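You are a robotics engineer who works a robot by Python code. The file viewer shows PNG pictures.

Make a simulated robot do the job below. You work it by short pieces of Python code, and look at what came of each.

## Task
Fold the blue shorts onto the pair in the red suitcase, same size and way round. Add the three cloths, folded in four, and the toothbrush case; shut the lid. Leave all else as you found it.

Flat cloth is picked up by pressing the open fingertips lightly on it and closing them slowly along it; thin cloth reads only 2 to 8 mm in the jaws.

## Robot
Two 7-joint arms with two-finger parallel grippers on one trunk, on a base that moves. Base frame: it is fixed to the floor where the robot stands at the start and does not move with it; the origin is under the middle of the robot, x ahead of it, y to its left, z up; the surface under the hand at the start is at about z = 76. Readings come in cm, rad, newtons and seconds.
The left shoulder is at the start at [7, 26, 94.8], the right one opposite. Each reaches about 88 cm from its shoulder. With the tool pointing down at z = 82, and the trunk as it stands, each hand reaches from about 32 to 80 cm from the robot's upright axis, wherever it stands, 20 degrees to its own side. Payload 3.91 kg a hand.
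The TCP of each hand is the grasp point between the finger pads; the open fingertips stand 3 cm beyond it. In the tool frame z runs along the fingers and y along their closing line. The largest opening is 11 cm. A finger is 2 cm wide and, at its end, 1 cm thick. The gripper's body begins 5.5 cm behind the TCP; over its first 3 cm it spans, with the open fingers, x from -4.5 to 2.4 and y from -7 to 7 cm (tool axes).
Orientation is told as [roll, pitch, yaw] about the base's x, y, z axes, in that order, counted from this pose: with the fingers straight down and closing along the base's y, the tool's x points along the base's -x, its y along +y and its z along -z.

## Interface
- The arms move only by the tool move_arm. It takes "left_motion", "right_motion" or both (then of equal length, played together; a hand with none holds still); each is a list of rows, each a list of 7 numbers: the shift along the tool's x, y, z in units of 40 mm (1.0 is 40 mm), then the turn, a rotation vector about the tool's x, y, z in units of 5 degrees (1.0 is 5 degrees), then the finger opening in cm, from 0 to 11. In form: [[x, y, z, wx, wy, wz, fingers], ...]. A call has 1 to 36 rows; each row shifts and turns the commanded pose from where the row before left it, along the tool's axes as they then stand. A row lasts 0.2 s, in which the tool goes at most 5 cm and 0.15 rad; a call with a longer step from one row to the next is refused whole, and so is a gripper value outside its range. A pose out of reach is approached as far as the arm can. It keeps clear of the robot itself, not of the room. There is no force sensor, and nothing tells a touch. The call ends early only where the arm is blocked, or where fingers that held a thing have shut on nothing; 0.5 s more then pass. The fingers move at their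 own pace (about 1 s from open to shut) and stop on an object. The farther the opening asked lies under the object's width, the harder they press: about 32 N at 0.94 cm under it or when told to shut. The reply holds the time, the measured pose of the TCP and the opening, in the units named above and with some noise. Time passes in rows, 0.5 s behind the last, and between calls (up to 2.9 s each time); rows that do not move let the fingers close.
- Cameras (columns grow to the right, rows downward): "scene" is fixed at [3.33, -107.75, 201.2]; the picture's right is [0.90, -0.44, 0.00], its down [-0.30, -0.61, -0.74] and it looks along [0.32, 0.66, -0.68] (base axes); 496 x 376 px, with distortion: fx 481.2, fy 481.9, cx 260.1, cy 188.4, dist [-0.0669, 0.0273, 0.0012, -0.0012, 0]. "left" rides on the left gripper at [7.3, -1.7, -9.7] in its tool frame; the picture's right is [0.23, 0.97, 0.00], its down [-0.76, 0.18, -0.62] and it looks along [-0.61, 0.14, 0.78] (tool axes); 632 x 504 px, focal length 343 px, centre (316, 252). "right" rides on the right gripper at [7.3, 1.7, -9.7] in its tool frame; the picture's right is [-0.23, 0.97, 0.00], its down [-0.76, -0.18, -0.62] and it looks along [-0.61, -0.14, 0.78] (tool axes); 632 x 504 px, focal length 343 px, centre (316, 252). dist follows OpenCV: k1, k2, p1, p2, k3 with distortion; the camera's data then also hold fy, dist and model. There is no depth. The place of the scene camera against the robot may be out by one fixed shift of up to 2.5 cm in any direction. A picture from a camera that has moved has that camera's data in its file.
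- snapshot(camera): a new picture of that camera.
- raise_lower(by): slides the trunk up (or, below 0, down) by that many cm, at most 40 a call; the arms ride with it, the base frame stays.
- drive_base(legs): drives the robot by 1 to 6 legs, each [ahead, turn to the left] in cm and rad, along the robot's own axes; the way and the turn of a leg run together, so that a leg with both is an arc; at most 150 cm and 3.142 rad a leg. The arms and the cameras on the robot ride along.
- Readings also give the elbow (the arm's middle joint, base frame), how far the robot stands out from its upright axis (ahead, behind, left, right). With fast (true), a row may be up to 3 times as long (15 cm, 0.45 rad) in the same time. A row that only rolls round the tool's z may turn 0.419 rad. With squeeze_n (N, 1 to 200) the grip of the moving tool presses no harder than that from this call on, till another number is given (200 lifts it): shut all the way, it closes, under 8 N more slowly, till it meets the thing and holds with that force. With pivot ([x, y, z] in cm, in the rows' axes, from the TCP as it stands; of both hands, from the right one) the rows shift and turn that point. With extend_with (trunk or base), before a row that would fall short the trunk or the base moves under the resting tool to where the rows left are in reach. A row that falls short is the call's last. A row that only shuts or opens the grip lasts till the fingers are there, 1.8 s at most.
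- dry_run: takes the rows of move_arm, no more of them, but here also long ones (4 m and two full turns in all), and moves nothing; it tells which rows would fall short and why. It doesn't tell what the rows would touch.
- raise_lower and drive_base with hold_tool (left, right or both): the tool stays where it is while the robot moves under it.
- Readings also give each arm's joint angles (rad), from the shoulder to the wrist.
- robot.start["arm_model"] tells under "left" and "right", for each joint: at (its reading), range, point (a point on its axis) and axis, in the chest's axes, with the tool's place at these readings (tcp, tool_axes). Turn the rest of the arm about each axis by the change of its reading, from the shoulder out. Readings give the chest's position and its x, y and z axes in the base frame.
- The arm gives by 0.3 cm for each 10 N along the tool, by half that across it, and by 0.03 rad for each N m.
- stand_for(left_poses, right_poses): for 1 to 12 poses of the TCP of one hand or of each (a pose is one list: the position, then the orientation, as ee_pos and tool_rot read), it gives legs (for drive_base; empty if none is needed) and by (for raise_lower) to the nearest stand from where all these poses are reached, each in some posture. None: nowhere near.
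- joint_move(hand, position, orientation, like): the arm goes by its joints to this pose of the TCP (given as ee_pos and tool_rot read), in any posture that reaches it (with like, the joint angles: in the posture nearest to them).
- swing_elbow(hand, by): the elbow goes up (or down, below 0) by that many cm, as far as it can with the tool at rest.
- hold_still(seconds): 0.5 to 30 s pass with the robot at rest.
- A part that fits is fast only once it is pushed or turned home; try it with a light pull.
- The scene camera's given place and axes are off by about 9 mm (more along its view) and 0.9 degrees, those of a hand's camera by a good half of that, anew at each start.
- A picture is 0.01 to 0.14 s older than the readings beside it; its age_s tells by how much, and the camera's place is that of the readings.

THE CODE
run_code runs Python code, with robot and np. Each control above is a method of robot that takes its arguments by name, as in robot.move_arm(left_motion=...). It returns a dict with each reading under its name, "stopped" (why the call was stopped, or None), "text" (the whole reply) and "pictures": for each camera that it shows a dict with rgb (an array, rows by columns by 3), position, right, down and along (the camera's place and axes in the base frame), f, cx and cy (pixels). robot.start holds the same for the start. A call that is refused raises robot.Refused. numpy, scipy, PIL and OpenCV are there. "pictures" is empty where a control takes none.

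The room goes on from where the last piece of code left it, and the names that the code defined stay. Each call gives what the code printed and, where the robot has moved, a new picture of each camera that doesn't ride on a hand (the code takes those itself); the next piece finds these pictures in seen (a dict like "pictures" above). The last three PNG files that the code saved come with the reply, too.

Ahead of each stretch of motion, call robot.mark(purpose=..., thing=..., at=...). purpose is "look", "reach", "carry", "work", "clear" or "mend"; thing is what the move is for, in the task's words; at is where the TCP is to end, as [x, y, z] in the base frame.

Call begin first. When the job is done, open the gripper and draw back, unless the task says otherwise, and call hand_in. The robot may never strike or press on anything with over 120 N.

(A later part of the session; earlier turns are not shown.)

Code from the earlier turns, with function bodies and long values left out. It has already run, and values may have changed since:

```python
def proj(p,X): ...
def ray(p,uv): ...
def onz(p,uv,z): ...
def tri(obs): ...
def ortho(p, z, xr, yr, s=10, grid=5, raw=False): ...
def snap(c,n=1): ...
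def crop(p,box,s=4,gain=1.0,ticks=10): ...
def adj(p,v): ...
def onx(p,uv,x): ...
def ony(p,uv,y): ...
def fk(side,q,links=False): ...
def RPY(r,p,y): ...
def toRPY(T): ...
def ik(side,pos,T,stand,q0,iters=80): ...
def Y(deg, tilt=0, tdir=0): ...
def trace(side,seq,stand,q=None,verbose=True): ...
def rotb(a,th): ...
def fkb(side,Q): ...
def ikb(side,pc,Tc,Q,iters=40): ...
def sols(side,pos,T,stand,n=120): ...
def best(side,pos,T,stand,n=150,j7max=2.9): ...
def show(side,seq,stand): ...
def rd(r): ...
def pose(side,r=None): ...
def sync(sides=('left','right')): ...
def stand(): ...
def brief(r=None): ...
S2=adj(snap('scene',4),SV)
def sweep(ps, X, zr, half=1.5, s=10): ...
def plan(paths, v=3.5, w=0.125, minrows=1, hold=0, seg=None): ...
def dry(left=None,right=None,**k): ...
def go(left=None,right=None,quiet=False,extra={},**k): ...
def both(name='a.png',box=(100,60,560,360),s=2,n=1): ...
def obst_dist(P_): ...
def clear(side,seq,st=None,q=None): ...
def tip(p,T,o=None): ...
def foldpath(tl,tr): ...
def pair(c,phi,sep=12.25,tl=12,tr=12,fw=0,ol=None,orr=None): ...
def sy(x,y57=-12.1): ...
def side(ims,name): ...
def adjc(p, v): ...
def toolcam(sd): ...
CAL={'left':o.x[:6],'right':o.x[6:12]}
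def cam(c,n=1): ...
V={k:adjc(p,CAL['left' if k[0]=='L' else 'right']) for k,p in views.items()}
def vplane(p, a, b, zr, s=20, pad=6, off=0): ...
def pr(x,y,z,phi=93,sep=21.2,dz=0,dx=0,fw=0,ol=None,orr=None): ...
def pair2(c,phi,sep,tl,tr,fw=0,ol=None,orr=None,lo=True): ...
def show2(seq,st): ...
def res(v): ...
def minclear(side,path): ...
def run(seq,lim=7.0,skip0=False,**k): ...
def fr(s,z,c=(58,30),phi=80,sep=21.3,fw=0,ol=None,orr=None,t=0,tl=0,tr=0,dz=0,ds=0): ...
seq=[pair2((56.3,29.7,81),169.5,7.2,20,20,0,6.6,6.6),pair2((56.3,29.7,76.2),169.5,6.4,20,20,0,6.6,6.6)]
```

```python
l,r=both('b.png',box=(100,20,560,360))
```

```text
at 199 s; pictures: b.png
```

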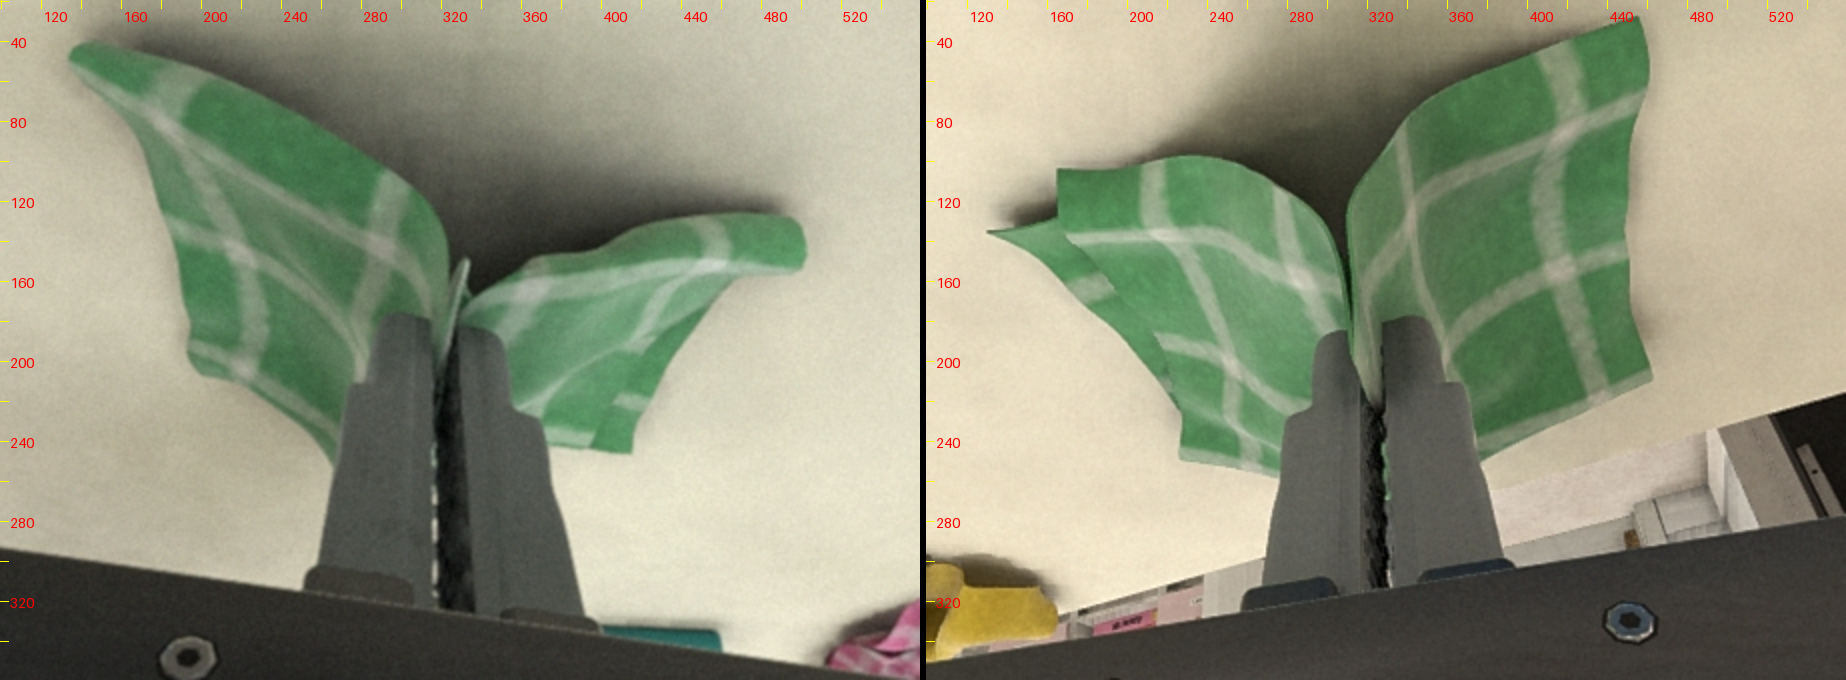

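```python
h=stand()[2]; c=np.array(stand()[:2])+42.5*np.array([np.cos(h+0.02),np.sin(h+0.02)])
seq=[pair2((55,29,89),166,6.4,20,20),pair2((c[0],c[1],99.5),np.degrees(h)+118,6.4,20,20)]
if run(seq,v=2.5,w=0.11):
    l,r=both('b.png',box=(100,0,560,340))
```

```text
left clear [38.1, 39.4]
right clear [10.7, 9.7]
rows 10 every row is in reach
rows 10
t 201.3 stopped None base [11.1, 5.1, 0.463] chest [10.95, 5.14, 108.81]
  left [45.06, 27.35, 102.36] [  0.3 -20.3 -35.4] open 0.35 q [ 2.12  0.36 -1.53  2.23 -1.18  0.26  2.51] elb [28.6, 54.8, 128.0] cmd [ 45.15  27.35 102.32]
  right [52.0, 22.49, 102.38] [  0.  -19.8 144.5] open 0.3 q [ 2.15  0.29 -1.78  1.85 -1.    0.66  1.28] elb [60.4, -8.1, 128.7] cmd [ 52.03  22.45 102.32]
at 202 s; pictures: scene, b.png
```

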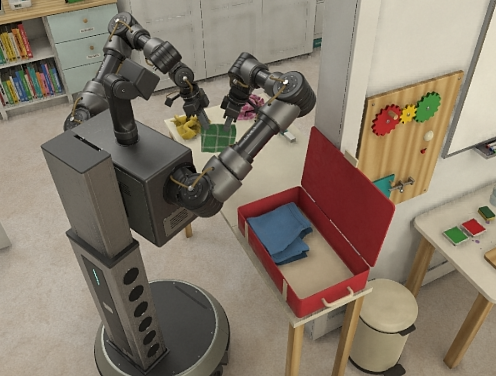

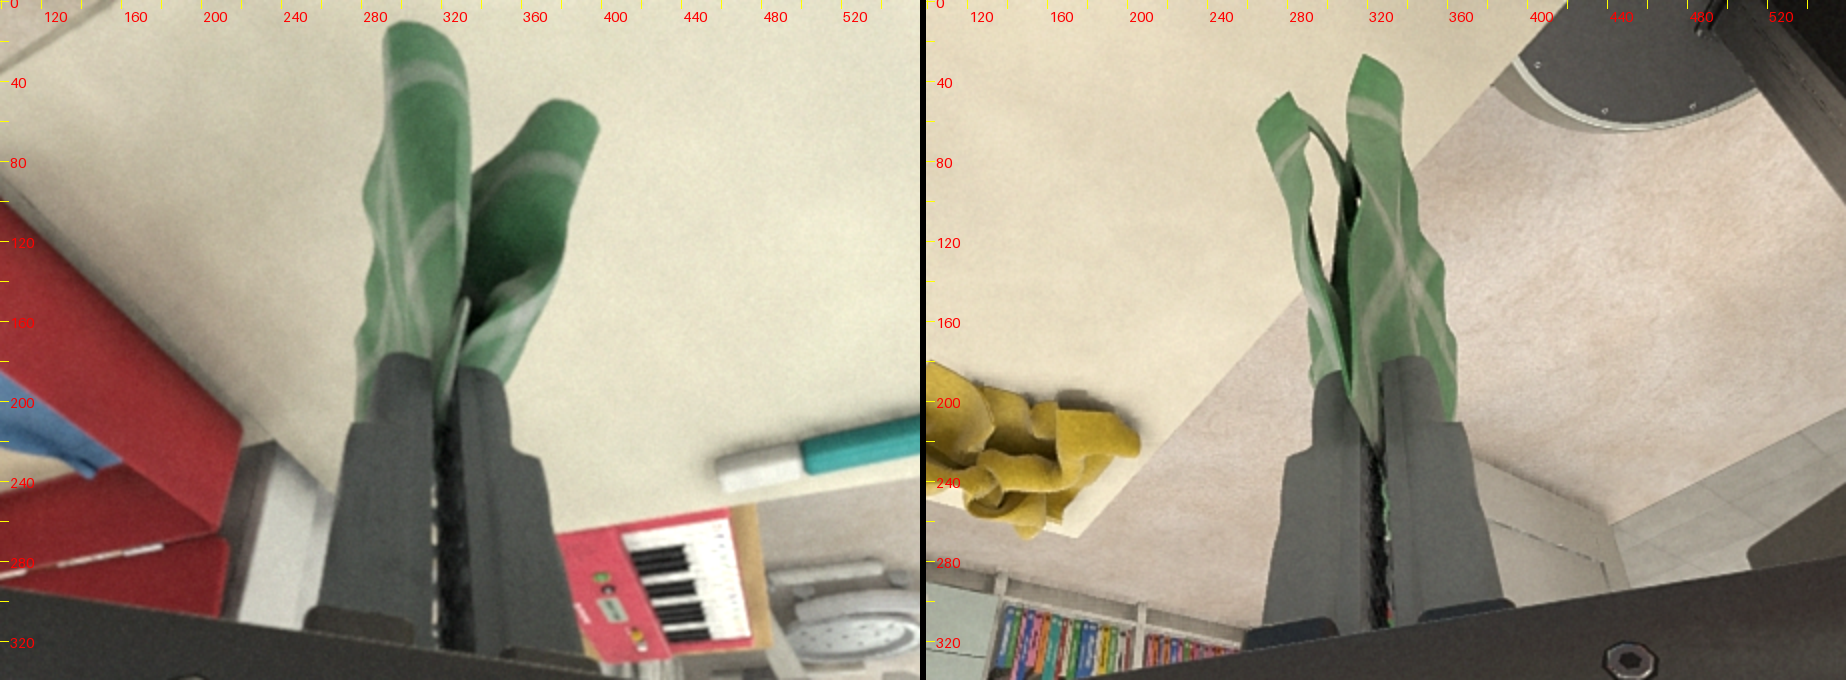

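```python
r=rd(robot.drive_base(legs=[[0,-1.03]])); sync(); brief()
l=cam('left');r=cam('right');Sx=cam('scene',2)
side([ortho(l,76.5,(40,75),(-48,-8),s=20),ortho(r,76.5,(40,75),(-48,-8),s=20)],'d.png')
def sp(x,z,fw,y=-32.3,ol=None,orr=None,phi=92.2,sep=6.4): return pair2((x,y+(x-57)*0.038,z),phi,sep,20,20,fw,ol,orr)
seq=[sp(56,94,12,y=-30),sp(64.5,87.5,25),sp(64,85.2,25),sp(59,84.2,22),sp(54,81.5,12),sp(51.2,79,3)]
print(minclear('left',[a for a,b in seq]),minclear('right',[b for a,b in seq])); d=dry([a for a,b in seq],[b for a,b in seq],v=2.5)
```

```text
t 205.1 stopped None base [10.88, 5.12, -0.586] chest [10.98, 5.17, 108.81]
  left [47.32, -13.26, 102.3] [  0.1 -20.  -95.7] open 0.35 q [ 2.12  0.36 -1.53  2.23 -1.18  0.27  2.5 ] elb [62.8, 14.7, 127.9] cmd [ 47.32 -13.26 102.3 ]
  right [46.59, -21.63, 102.3] [  0.1 -19.9  84.6] open 0.3 q [ 2.15  0.29 -1.78  1.85 -1.    0.66  1.27] elb [24.4, -44.3, 128.7] cmd [ 46.59 -21.63 102.3 ]
[12.1, 10.9, 10.3, 10.6, 11.0, 9.5] [19.0, 13.3, 13.4, 15.0, 18.6, 20.1]
rows 19 every row is in reach
at 206 s; pictures: scene, d.png
```

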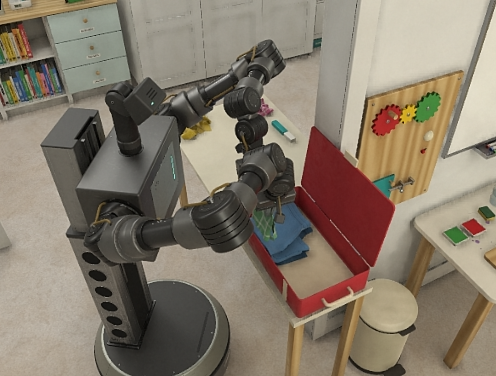

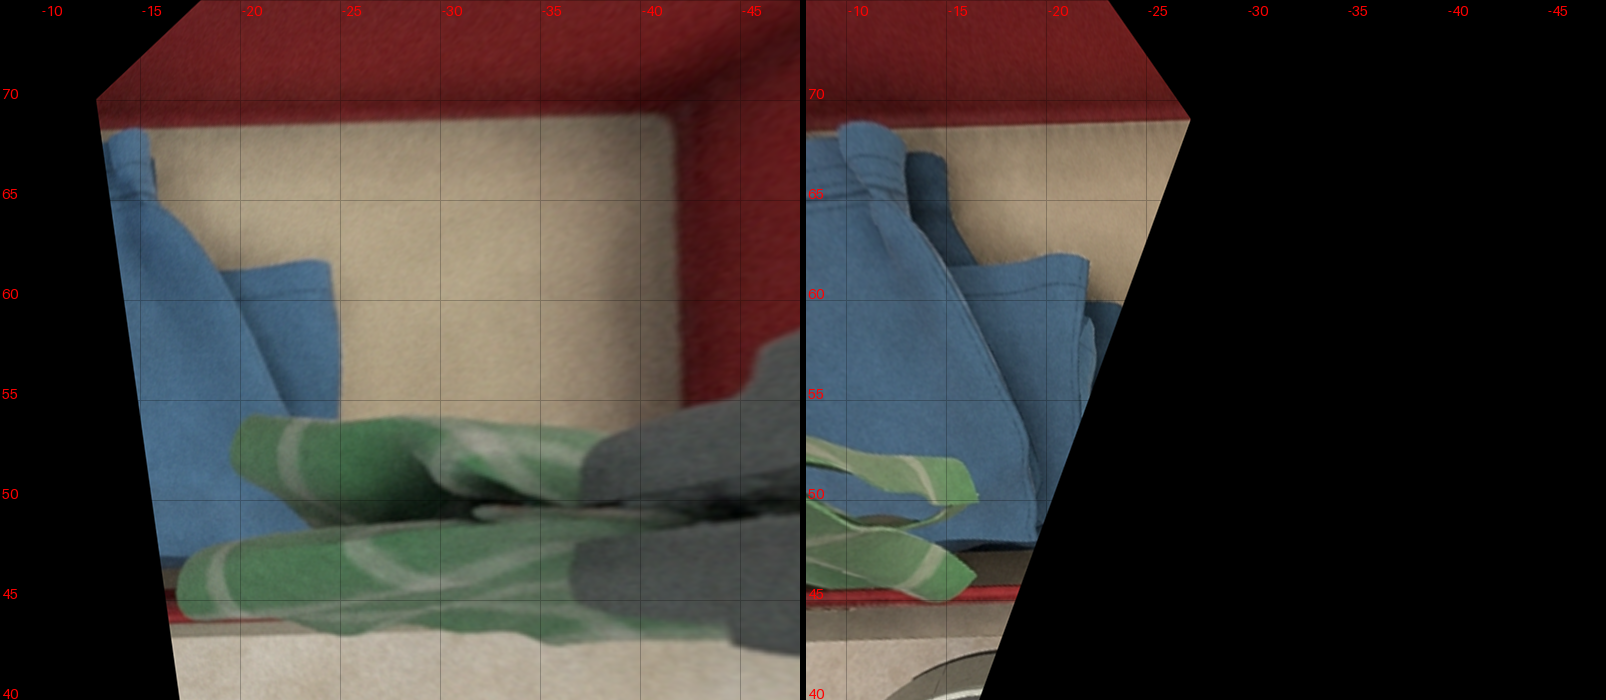

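```python
def sp(x,z,fw,y=-33,ol=None,orr=None,phi=92.2,sep=6.4): return pair2((x,y+(x-57)*0.038,z),phi,sep,20,20,fw,ol,orr)
seq=[sp(56,95,12,y=-30),sp(65,87.8,24),sp(64,85.0,24),sp(58,84.0,21)]
if run(seq,v=[3,2.5,1.3,1.6],w=0.11):
    l,r=both('b.png',box=(100,0,560,340))
```

```text
left clear [12.4, 11.0, 10.4, 10.8]
right clear [19.1, 12.6, 12.9, 15.1]
rows 18 every row is in reach
rows 18
t 209.7 stopped None base [10.88, 5.12, -0.586] chest [10.94, 5.13, 108.74]
  left [56.84, -28.75, 86.64] [ 22.5 -18.6 -95.4] open 0.35 q [ 1.86 -0.06 -1.92  1.63 -1.16 -0.24  2.25] elb [58.5, -1.2, 118.4] cmd [ 56.83 -28.78  86.63]
  right [57.16, -37.25, 86.67] [-22.4 -18.8  99.6] open 0.3 q [ 1.84  0.4  -2.07  1.49 -0.68  0.4   0.57] elb [25.1, -49.9, 116.9] cmd [ 57.15 -37.22  86.63]
at 210 s; pictures: scene, b.png
```

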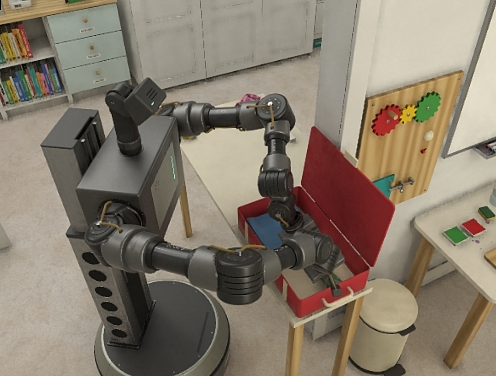

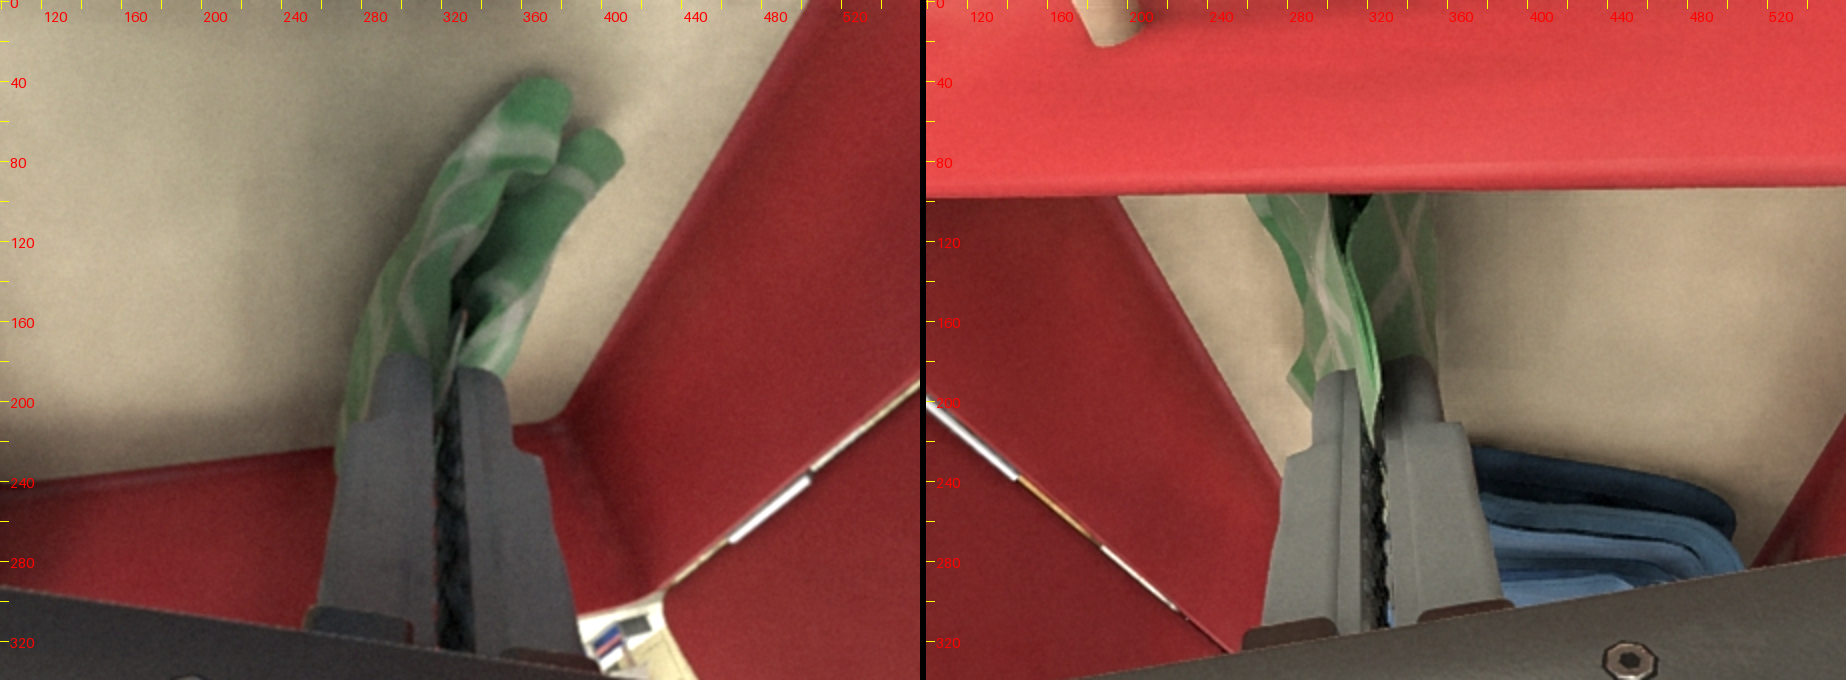

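```python
r=adjc(r,CAL['right']); l=adjc(l,CAL['left'])
print(r['position'],[ony(r,(316,95),y) for y in (-41.6,-42,-42.4)],ony(l,(560,236),-41.6),onx(l,(480,255),70))
def body_low(p,T):
    c=[p+T@np.array([x,y,-5.5]) for x in (-4.5,2.4) for y in (-7,7)]; return np.array(c)
for a,b in [sp(54,81.8,12),sp(51.3,79.5,0)]: print(body_low(b[0],b[1]).round(1).tolist())
```

```text
[ 53.84 -47.88  92.64] [array([ 57.5 , -41.6 ,  84.28]), array([ 57.27, -42.  ,  84.82]), array([ 57.03, -42.4 ,  85.35])] [ 89.12 -41.6   82.06] [ 70.   -34.69  85.52]
[[58.9, -34.8, 92.6], [45.3, -35.3, 89.7], [59.7, -41.3, 90.3], [46.0, -41.8, 87.4]]
[[58.4, -34.8, 89.0], [44.4, -35.4, 89.0], [58.6, -41.3, 86.7], [44.6, -41.8, 86.7]]
at 210 s; pictures: none, as the robot has not moved
```

```python
if run([sp(54,81.6,12),sp(51.4,78.9,2)],v=1.4,w=0.09,quiet=True):
    l,r=both('a.png',box=(100,0,632,340))
    robot.mark(purpose='clear',thing='green cloth',at=[53,-28,98])
    go([(None,None,2.2)],[(None,None,2.2)],quiet=True)
    run([sp(51.0,84,0,ol=2.6,orr=2.6),pair2((51.5,-29,96),95,16,12,12,0,4,4)],v=[2,3.3])
    l=cam('left',2);r=cam('right',2)
    side([ortho(l,77.3,(42,72),(-45,-18),s=26),ortho(r,77.3,(42,72),(-45,-18),s=26)],'d.png')
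```

```text
left clear [11.4, 9.6]
right clear [19.1, 19.8]
rows 7 every row is in reach
left clear [10.0, 9.9]
right clear [19.9, 19.9]
rows 9 every row is in reach
rows 9
t 214.8 stopped None base [10.88, 5.12, -0.586] chest [10.97, 5.13, 108.86]
  left [50.74, -20.37, 98.9] [  0.  -12.3 -85.1] open 3.95 q [ 2.08  0.15 -1.7   1.86 -1.22  0.31  2.45] elb [60.2, 7.0, 127.0] cmd [ 50.75 -20.41  98.93]
  right [52.3, -37.59, 98.95] [  0.1 -12.1  94.9] open 4.0 q [ 2.16  0.2  -2.21  1.37 -1.06  0.86  0.54] elb [26.8, -42.2, 128.3] cmd [ 52.25 -37.59  98.93]
at 215 s; pictures: scene, d.png
```

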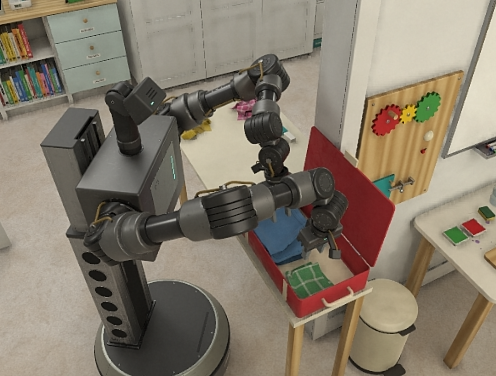

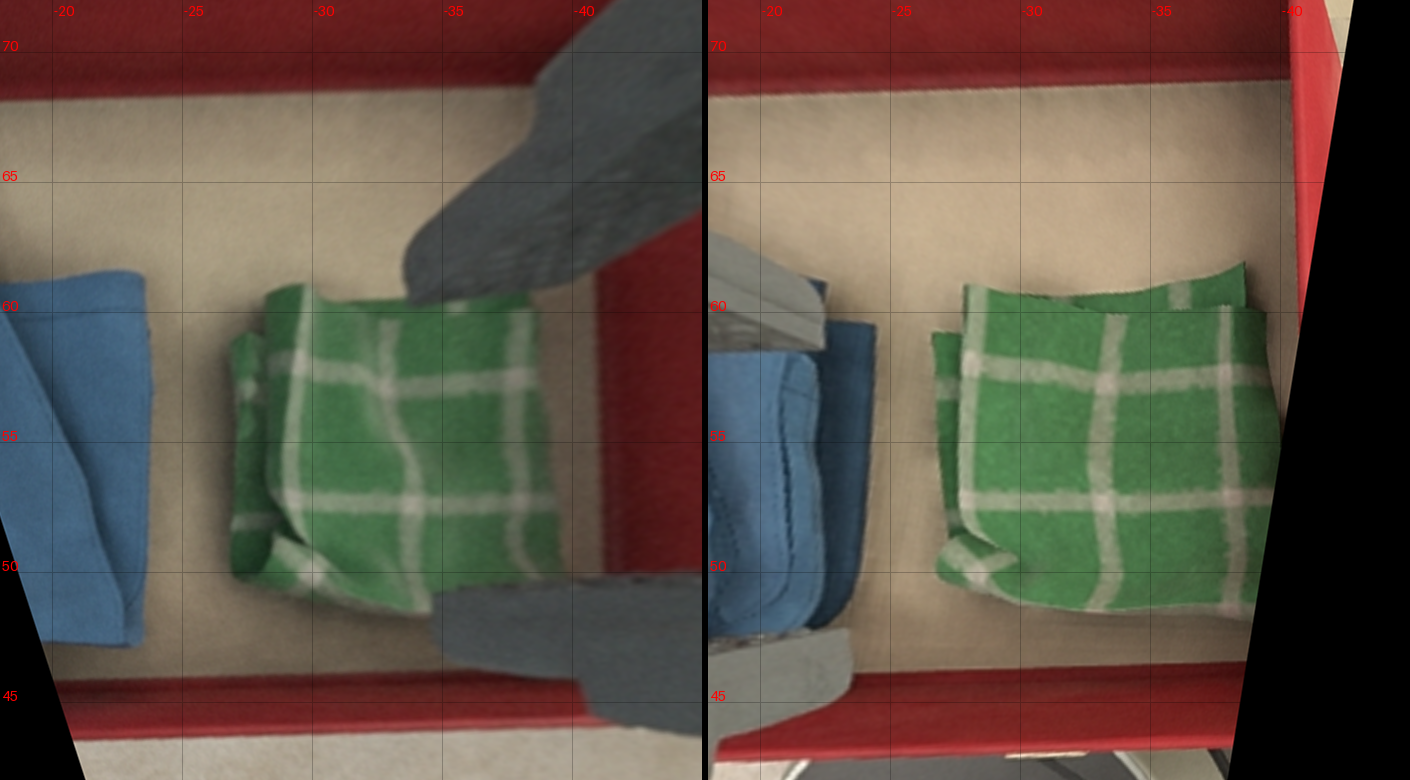

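```python
ims=[]
for k in ['L0','L1','L2','LG1']:
    p=V[k]; c=proj(p,np.array([50,63,77.])); d=np.linalg.norm(p['position']-[50,63,77]); h=int(13.5*343/d*1.1)
    im=crop(p,(int(c[0]-h),int(c[1]-h),int(c[0]+h),int(c[1]+h)),max(2,int(round(380/h))),1.15,ticks=10); ims.append(im)
side(ims[:2],'a.png'); side(ims[2:],'b.png')
side([crop(V['RG1'],(290,190,480,340),4,1.3),crop(V['R2'],(520,20,632,200),4,1.2),crop(S2,(165,100,215,145),14,1.1)],'c.png')
```

```text
at 215 s; pictures: a.png, b.png, c.png
```

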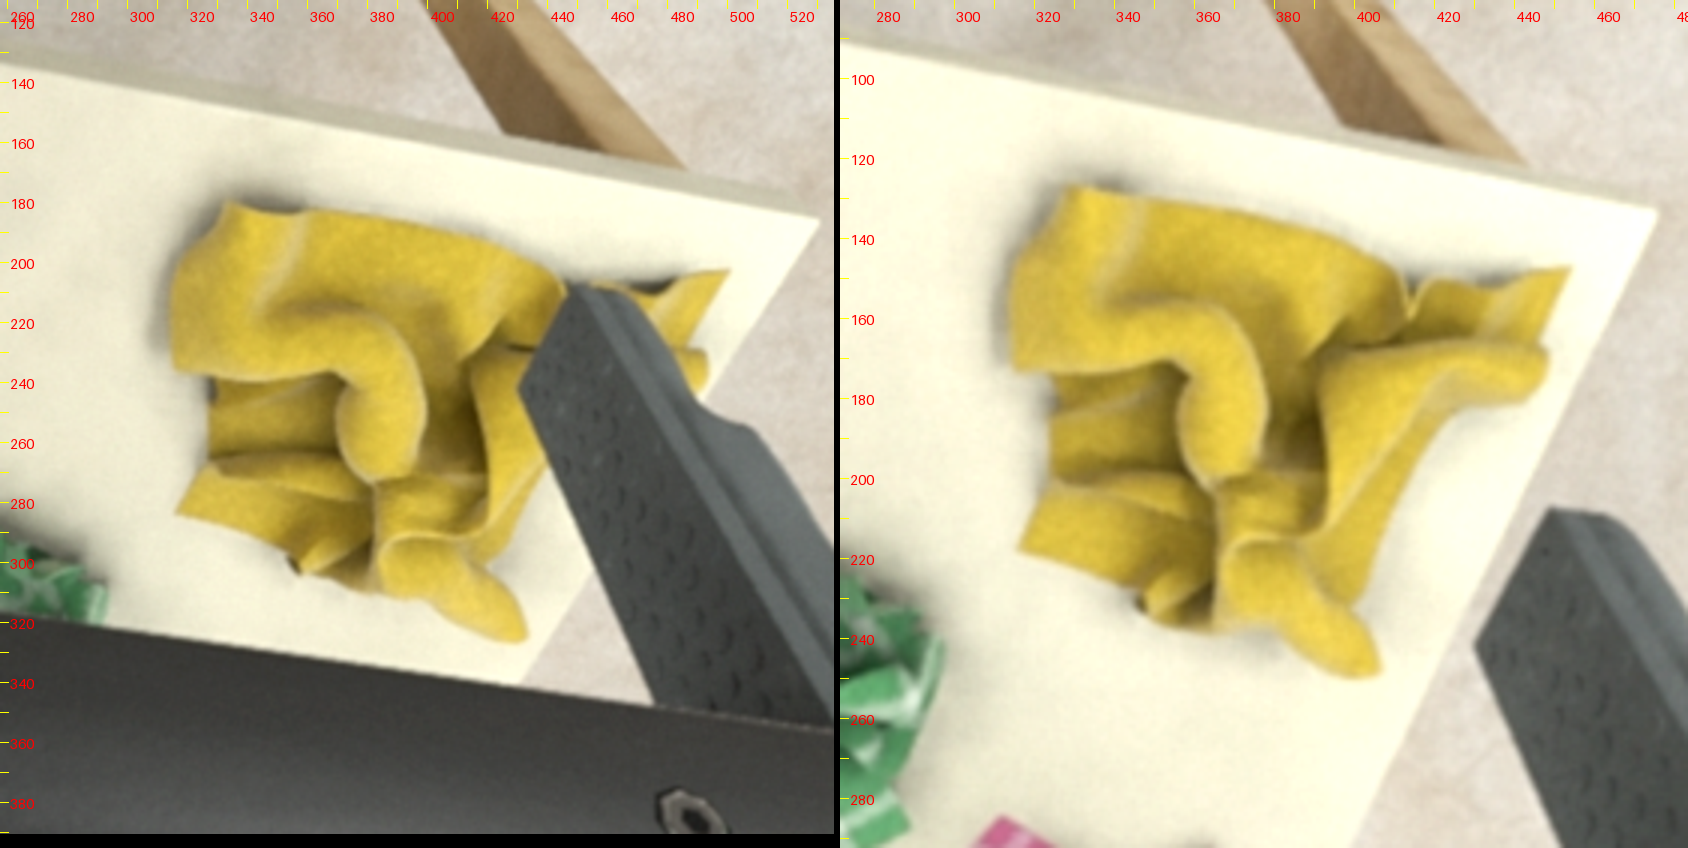

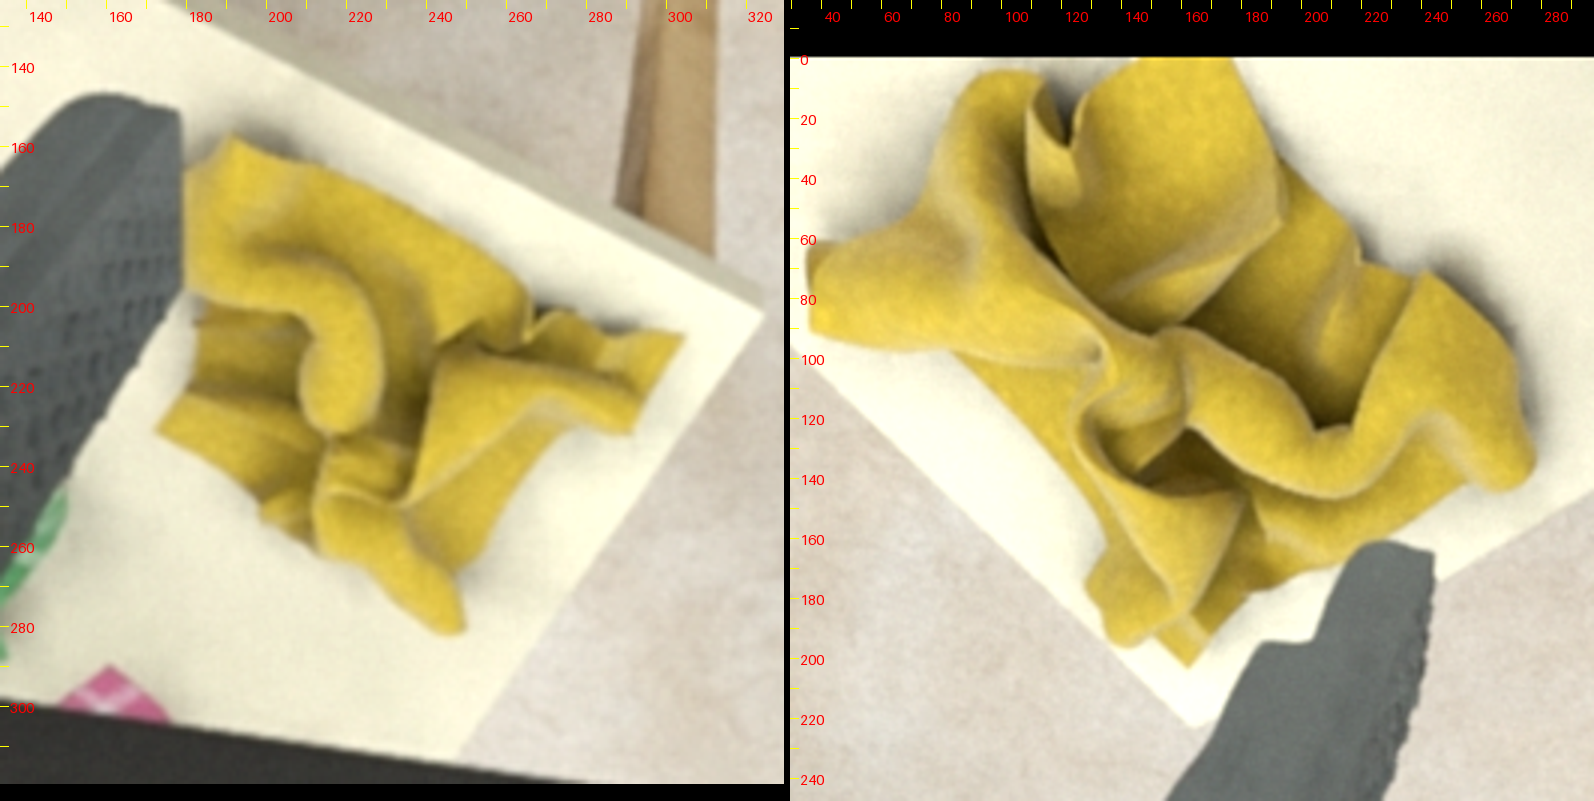

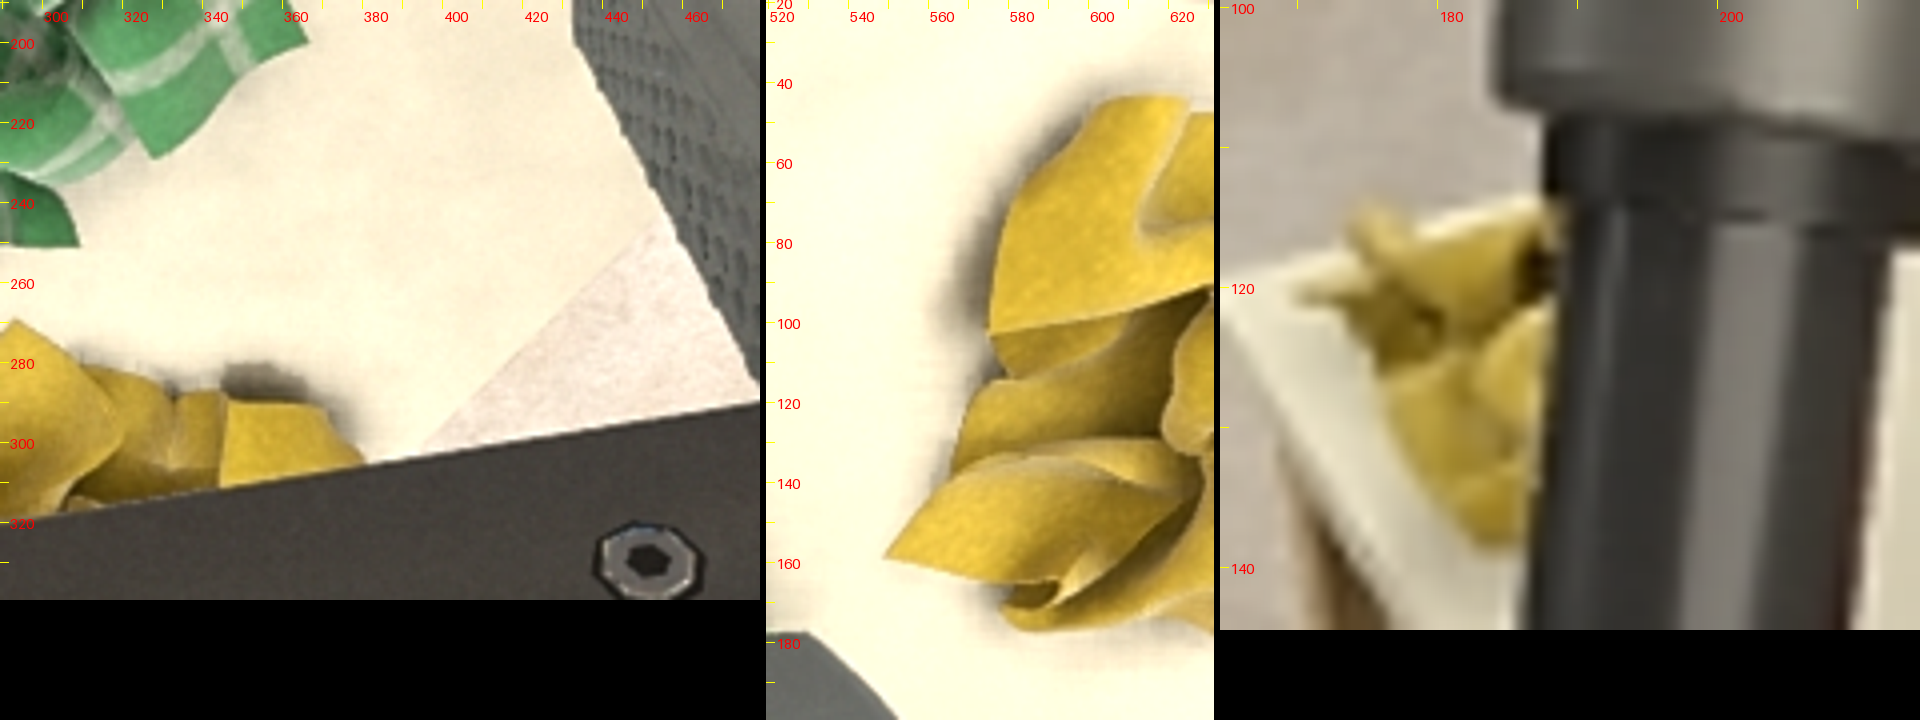

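```python
def rel(x,y,z,st=None):
    s=st or stand(); c,n=np.cos(s[2]),np.sin(s[2]); return (s[0]+c*x-n*y,s[1]+n*x+c*y,z)
def H(): return np.degrees(stand()[2])
robot.mark(purpose='reach',thing='yellow cloth',at=[50,58,79])
if run([(tip(rel(45,10,96),Y(H()+300),6),tip(rel(43,-11,96),Y(H()+125),6))],v=3.5):
    r=rd(robot.drive_base(legs=[[0,1.55],[14,0]])); sync(); brief()
    l=cam('left',3);r=cam('right',3); LY1,RY1=l,r
    crop(l,(0,0,632,360),2,1.05,ticks=20).save('a.png'); crop(r,(0,0,632,360),2,1.1,ticks=20).save('b.png')
```

```text
left clear [12.8]
right clear [23.8]
rows 6 every row is in reach
rows 6
t 216.5 stopped None base [10.88, 5.12, -0.586] chest [10.97, 5.14, 108.73]
  left [53.99, -11.44, 99.02] [  0.    0.  -93.6] open 5.95 q [ 2.22  0.25 -1.89  1.96 -1.19  0.53  2.23] elb [60.0, 12.0, 130.7] cmd [ 53.99 -11.42  99.  ]
  right [40.7, -27.87, 98.98] [-0.2  0.2 91.2] open 6.0 q [ 2.28  0.29 -1.93  2.08 -1.11  0.52  1.18] elb [22.2, -43.0, 132.1] cmd [ 40.71 -27.82  99.  ]
t 222.2 stopped None base [18.49, 16.24, 0.997] chest [18.37, 16.63, 108.74]
  left [34.68, 59.72, 99.08] [ 0.   0.  -3.3] open 5.95 q [ 2.22  0.25 -1.89  1.96 -1.19  0.53  2.23] elb [11.3, 65.7, 130.7] cmd [34.68 59.72 99.08]
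  right [51.2, 46.57, 99.04] [  -0.2    0.  -178. ] open 6.0 q [ 2.28  0.29 -1.93  2.08 -1.11  0.52  1.17] elb [66.6, 28.3, 132.0] cmd [51.2  46.57 99.04]
at 222 s; pictures: scene, a.png, b.png
```

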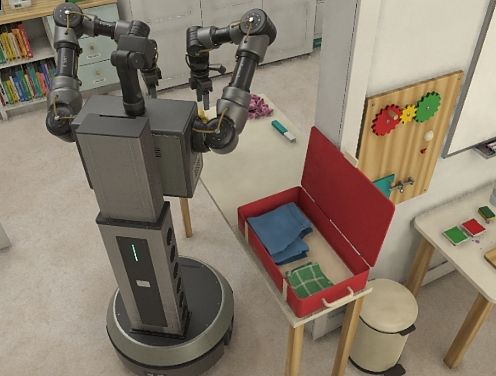

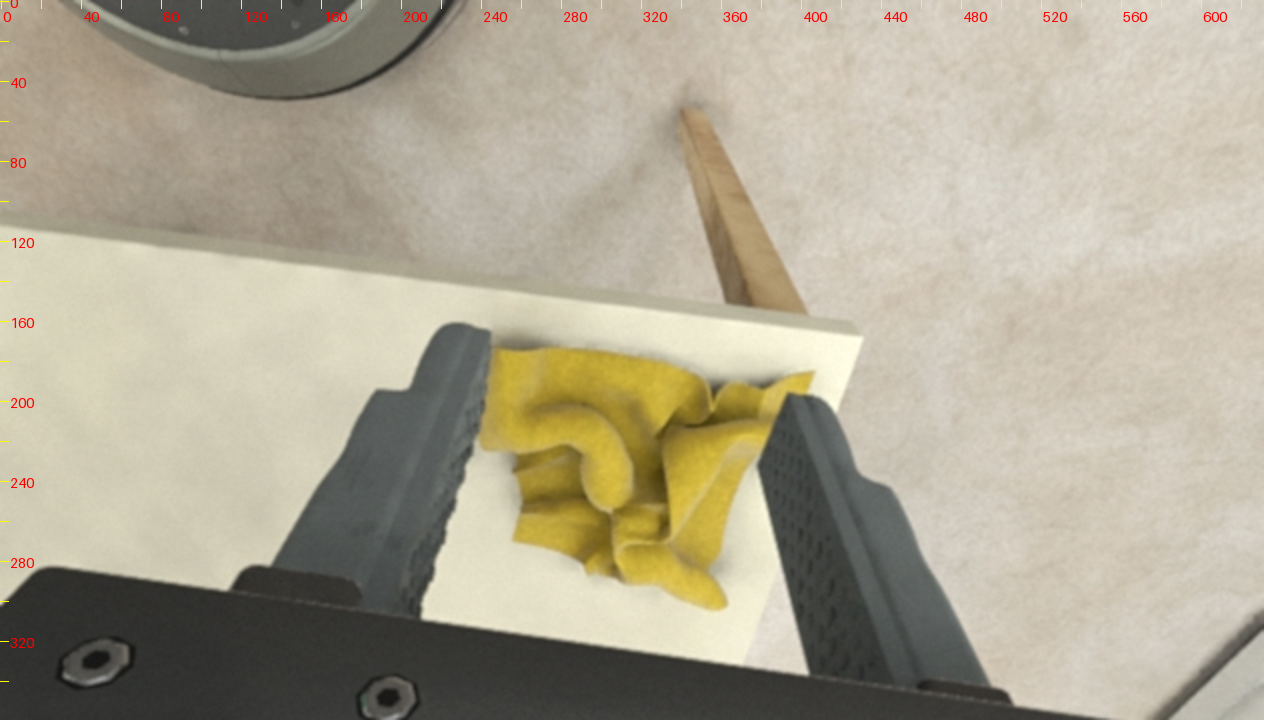

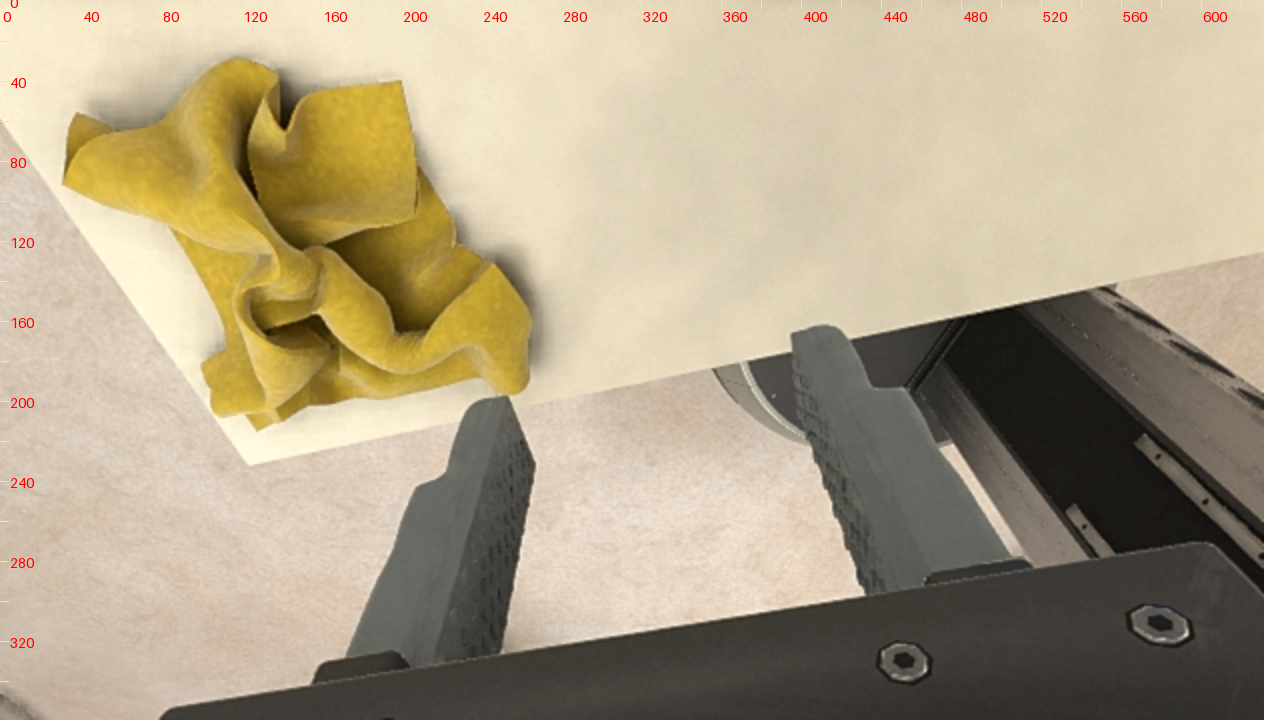

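```python
crop(r,(20,20,280,225),6,1.15,ticks=10).save('a.png')
Sx=cam('scene',6)
side([ortho(r,77.5,(39,52),(50,62),s=45,grid=1),ortho(V['R2'],77.5,(39,52),(50,62),s=45,grid=1),ortho(V['LG1'],77.5,(39,52),(50,62),s=45,grid=1)],'b.png')
side([ortho(V['L0'],77.5,(39,52),(50,62),s=45,grid=1),ortho(V['L2'],77.5,(39,52),(50,62),s=45,grid=1),ortho(V['L1'],77.5,(39,52),(50,62),s=45,grid=1)],'c.png')
```

```text
at 222 s; pictures: a.png, b.png, c.png
```

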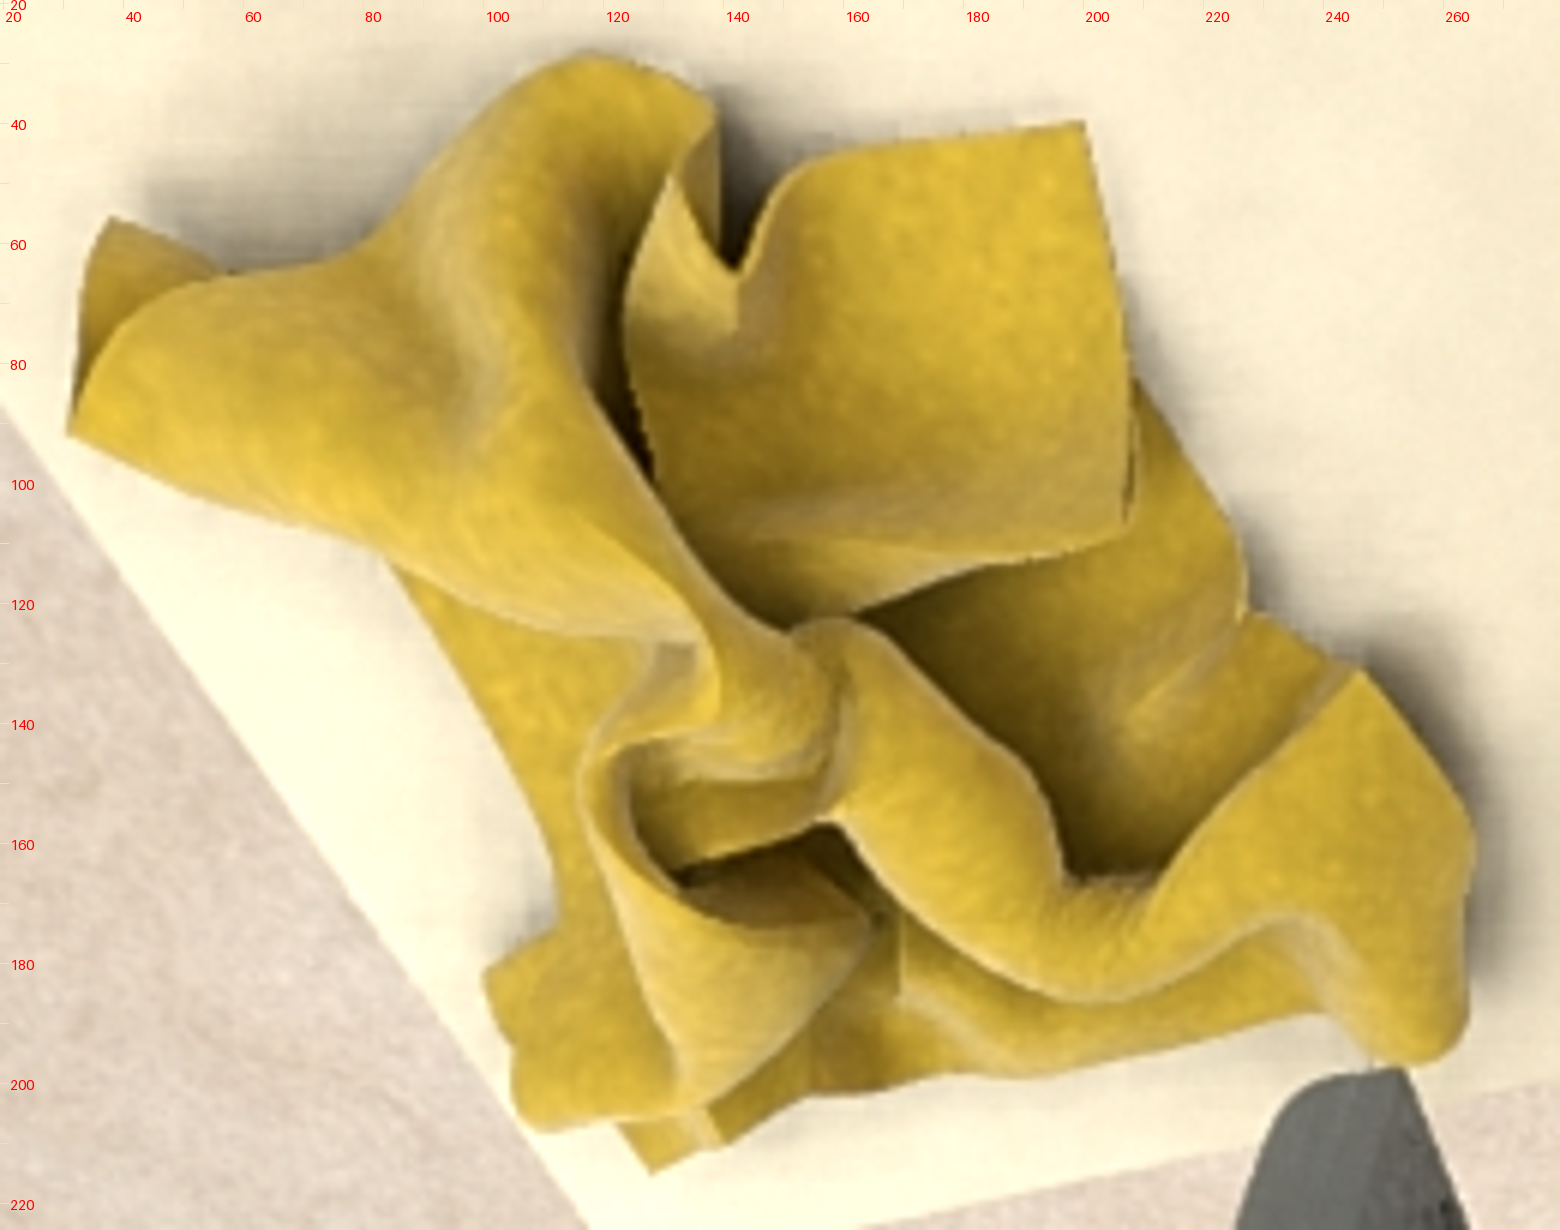

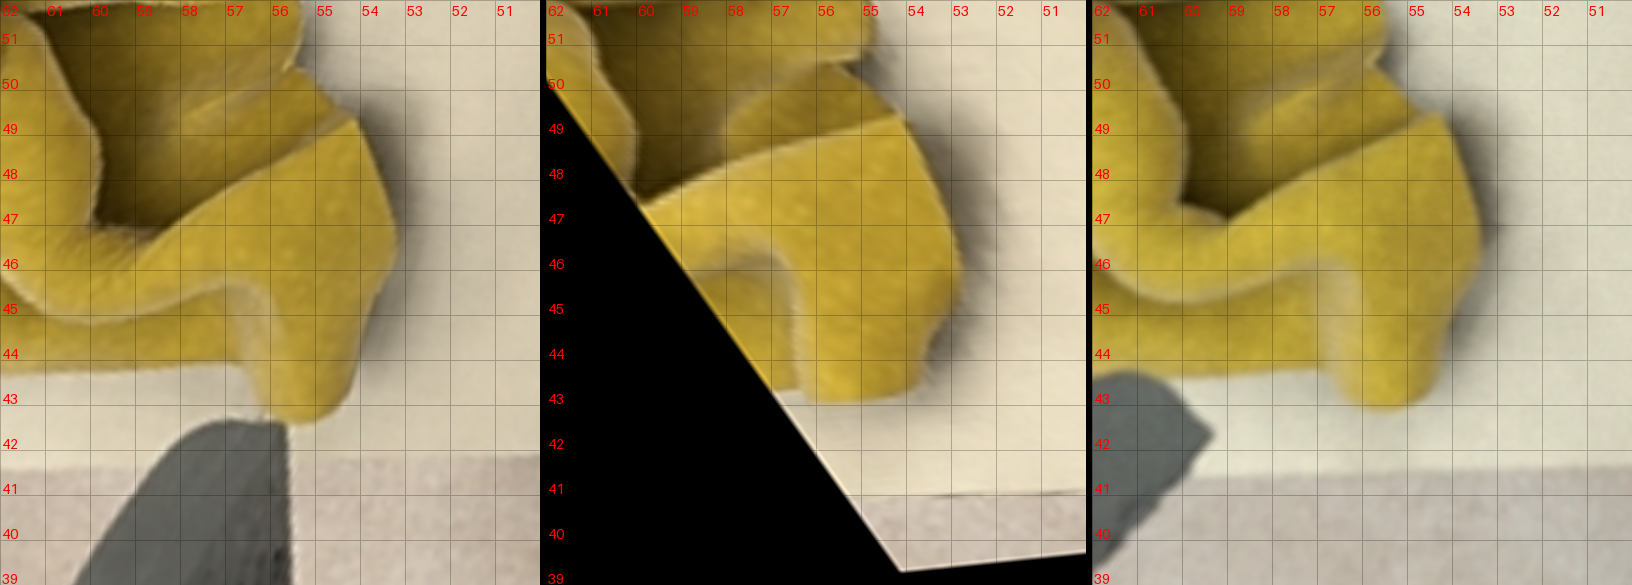

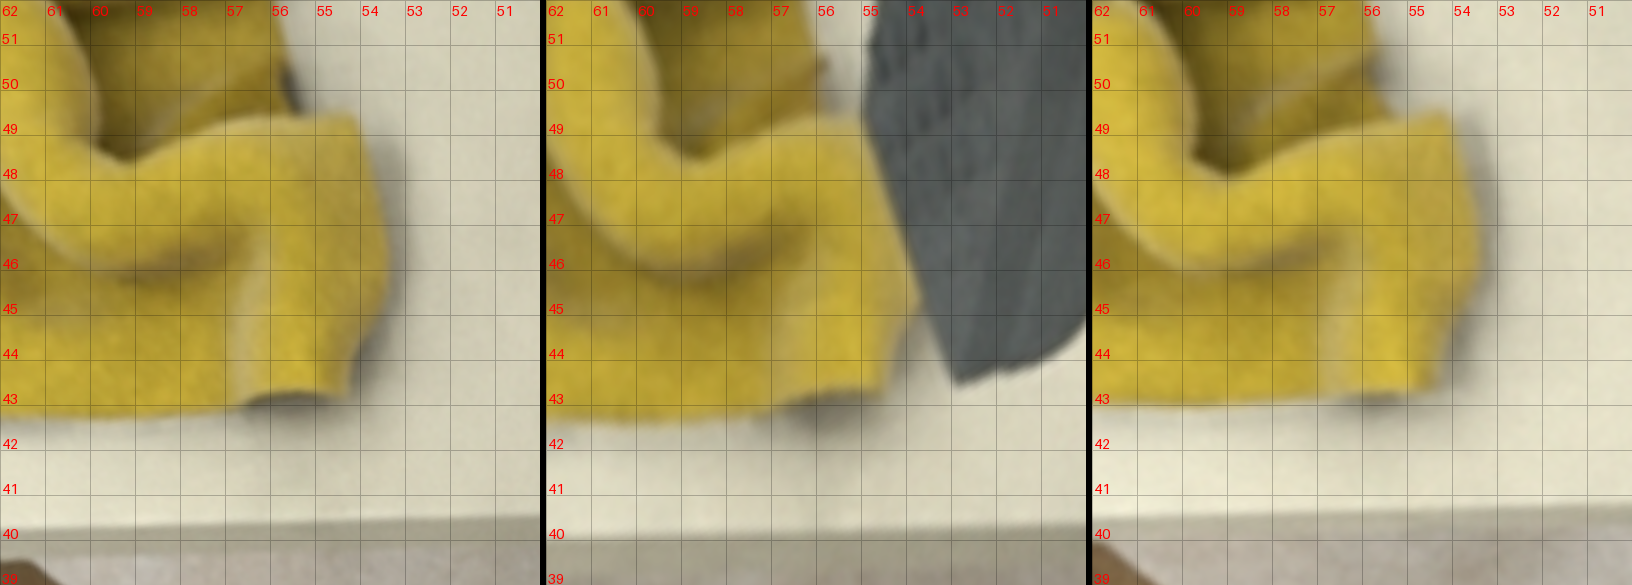

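```python
robot.mark(purpose='reach',thing='yellow cloth',at=[44.4,55.2,79.4])
TL=Y(0,10,0); TR=Y(174,10,174)
seq=[(tip((43.8,55.4,83),TL,3.6),tip((56.2,57,83),TR,3.6)),(tip((44.9,55.2,76.45),TL,3.6),tip((55.8,57.4,76.0),TR,3.6))]
if run(seq,v=[3.5,1.6],hold=1):
    l,r=both('a.png')
```

```text
left clear [61.7, 61.0]
right clear [22.7, 23.5]
rows 11 every row is in reach
rows 12
t 224.9 stopped None base [18.48, 16.24, 0.997] chest [18.38, 16.6, 108.76]
  left [44.41, 55.2, 79.39] [ 0.  -9.8 -0.2] open 3.55 q [ 1.8   0.02 -2.01  1.82 -0.98 -0.    2.36] elb [22.3, 66.9, 115.9] cmd [44.38 55.2  79.4 ]
  right [56.45, 57.41, 79.27] [ -0.3  -9.7 173.9] open 3.6 q [ 1.8   0.22 -2.13  1.55 -0.93  0.34  0.9 ] elb [68.8, 36.4, 115.6] cmd [56.32 57.35 78.95]
at 225 s; pictures: scene, a.png
```

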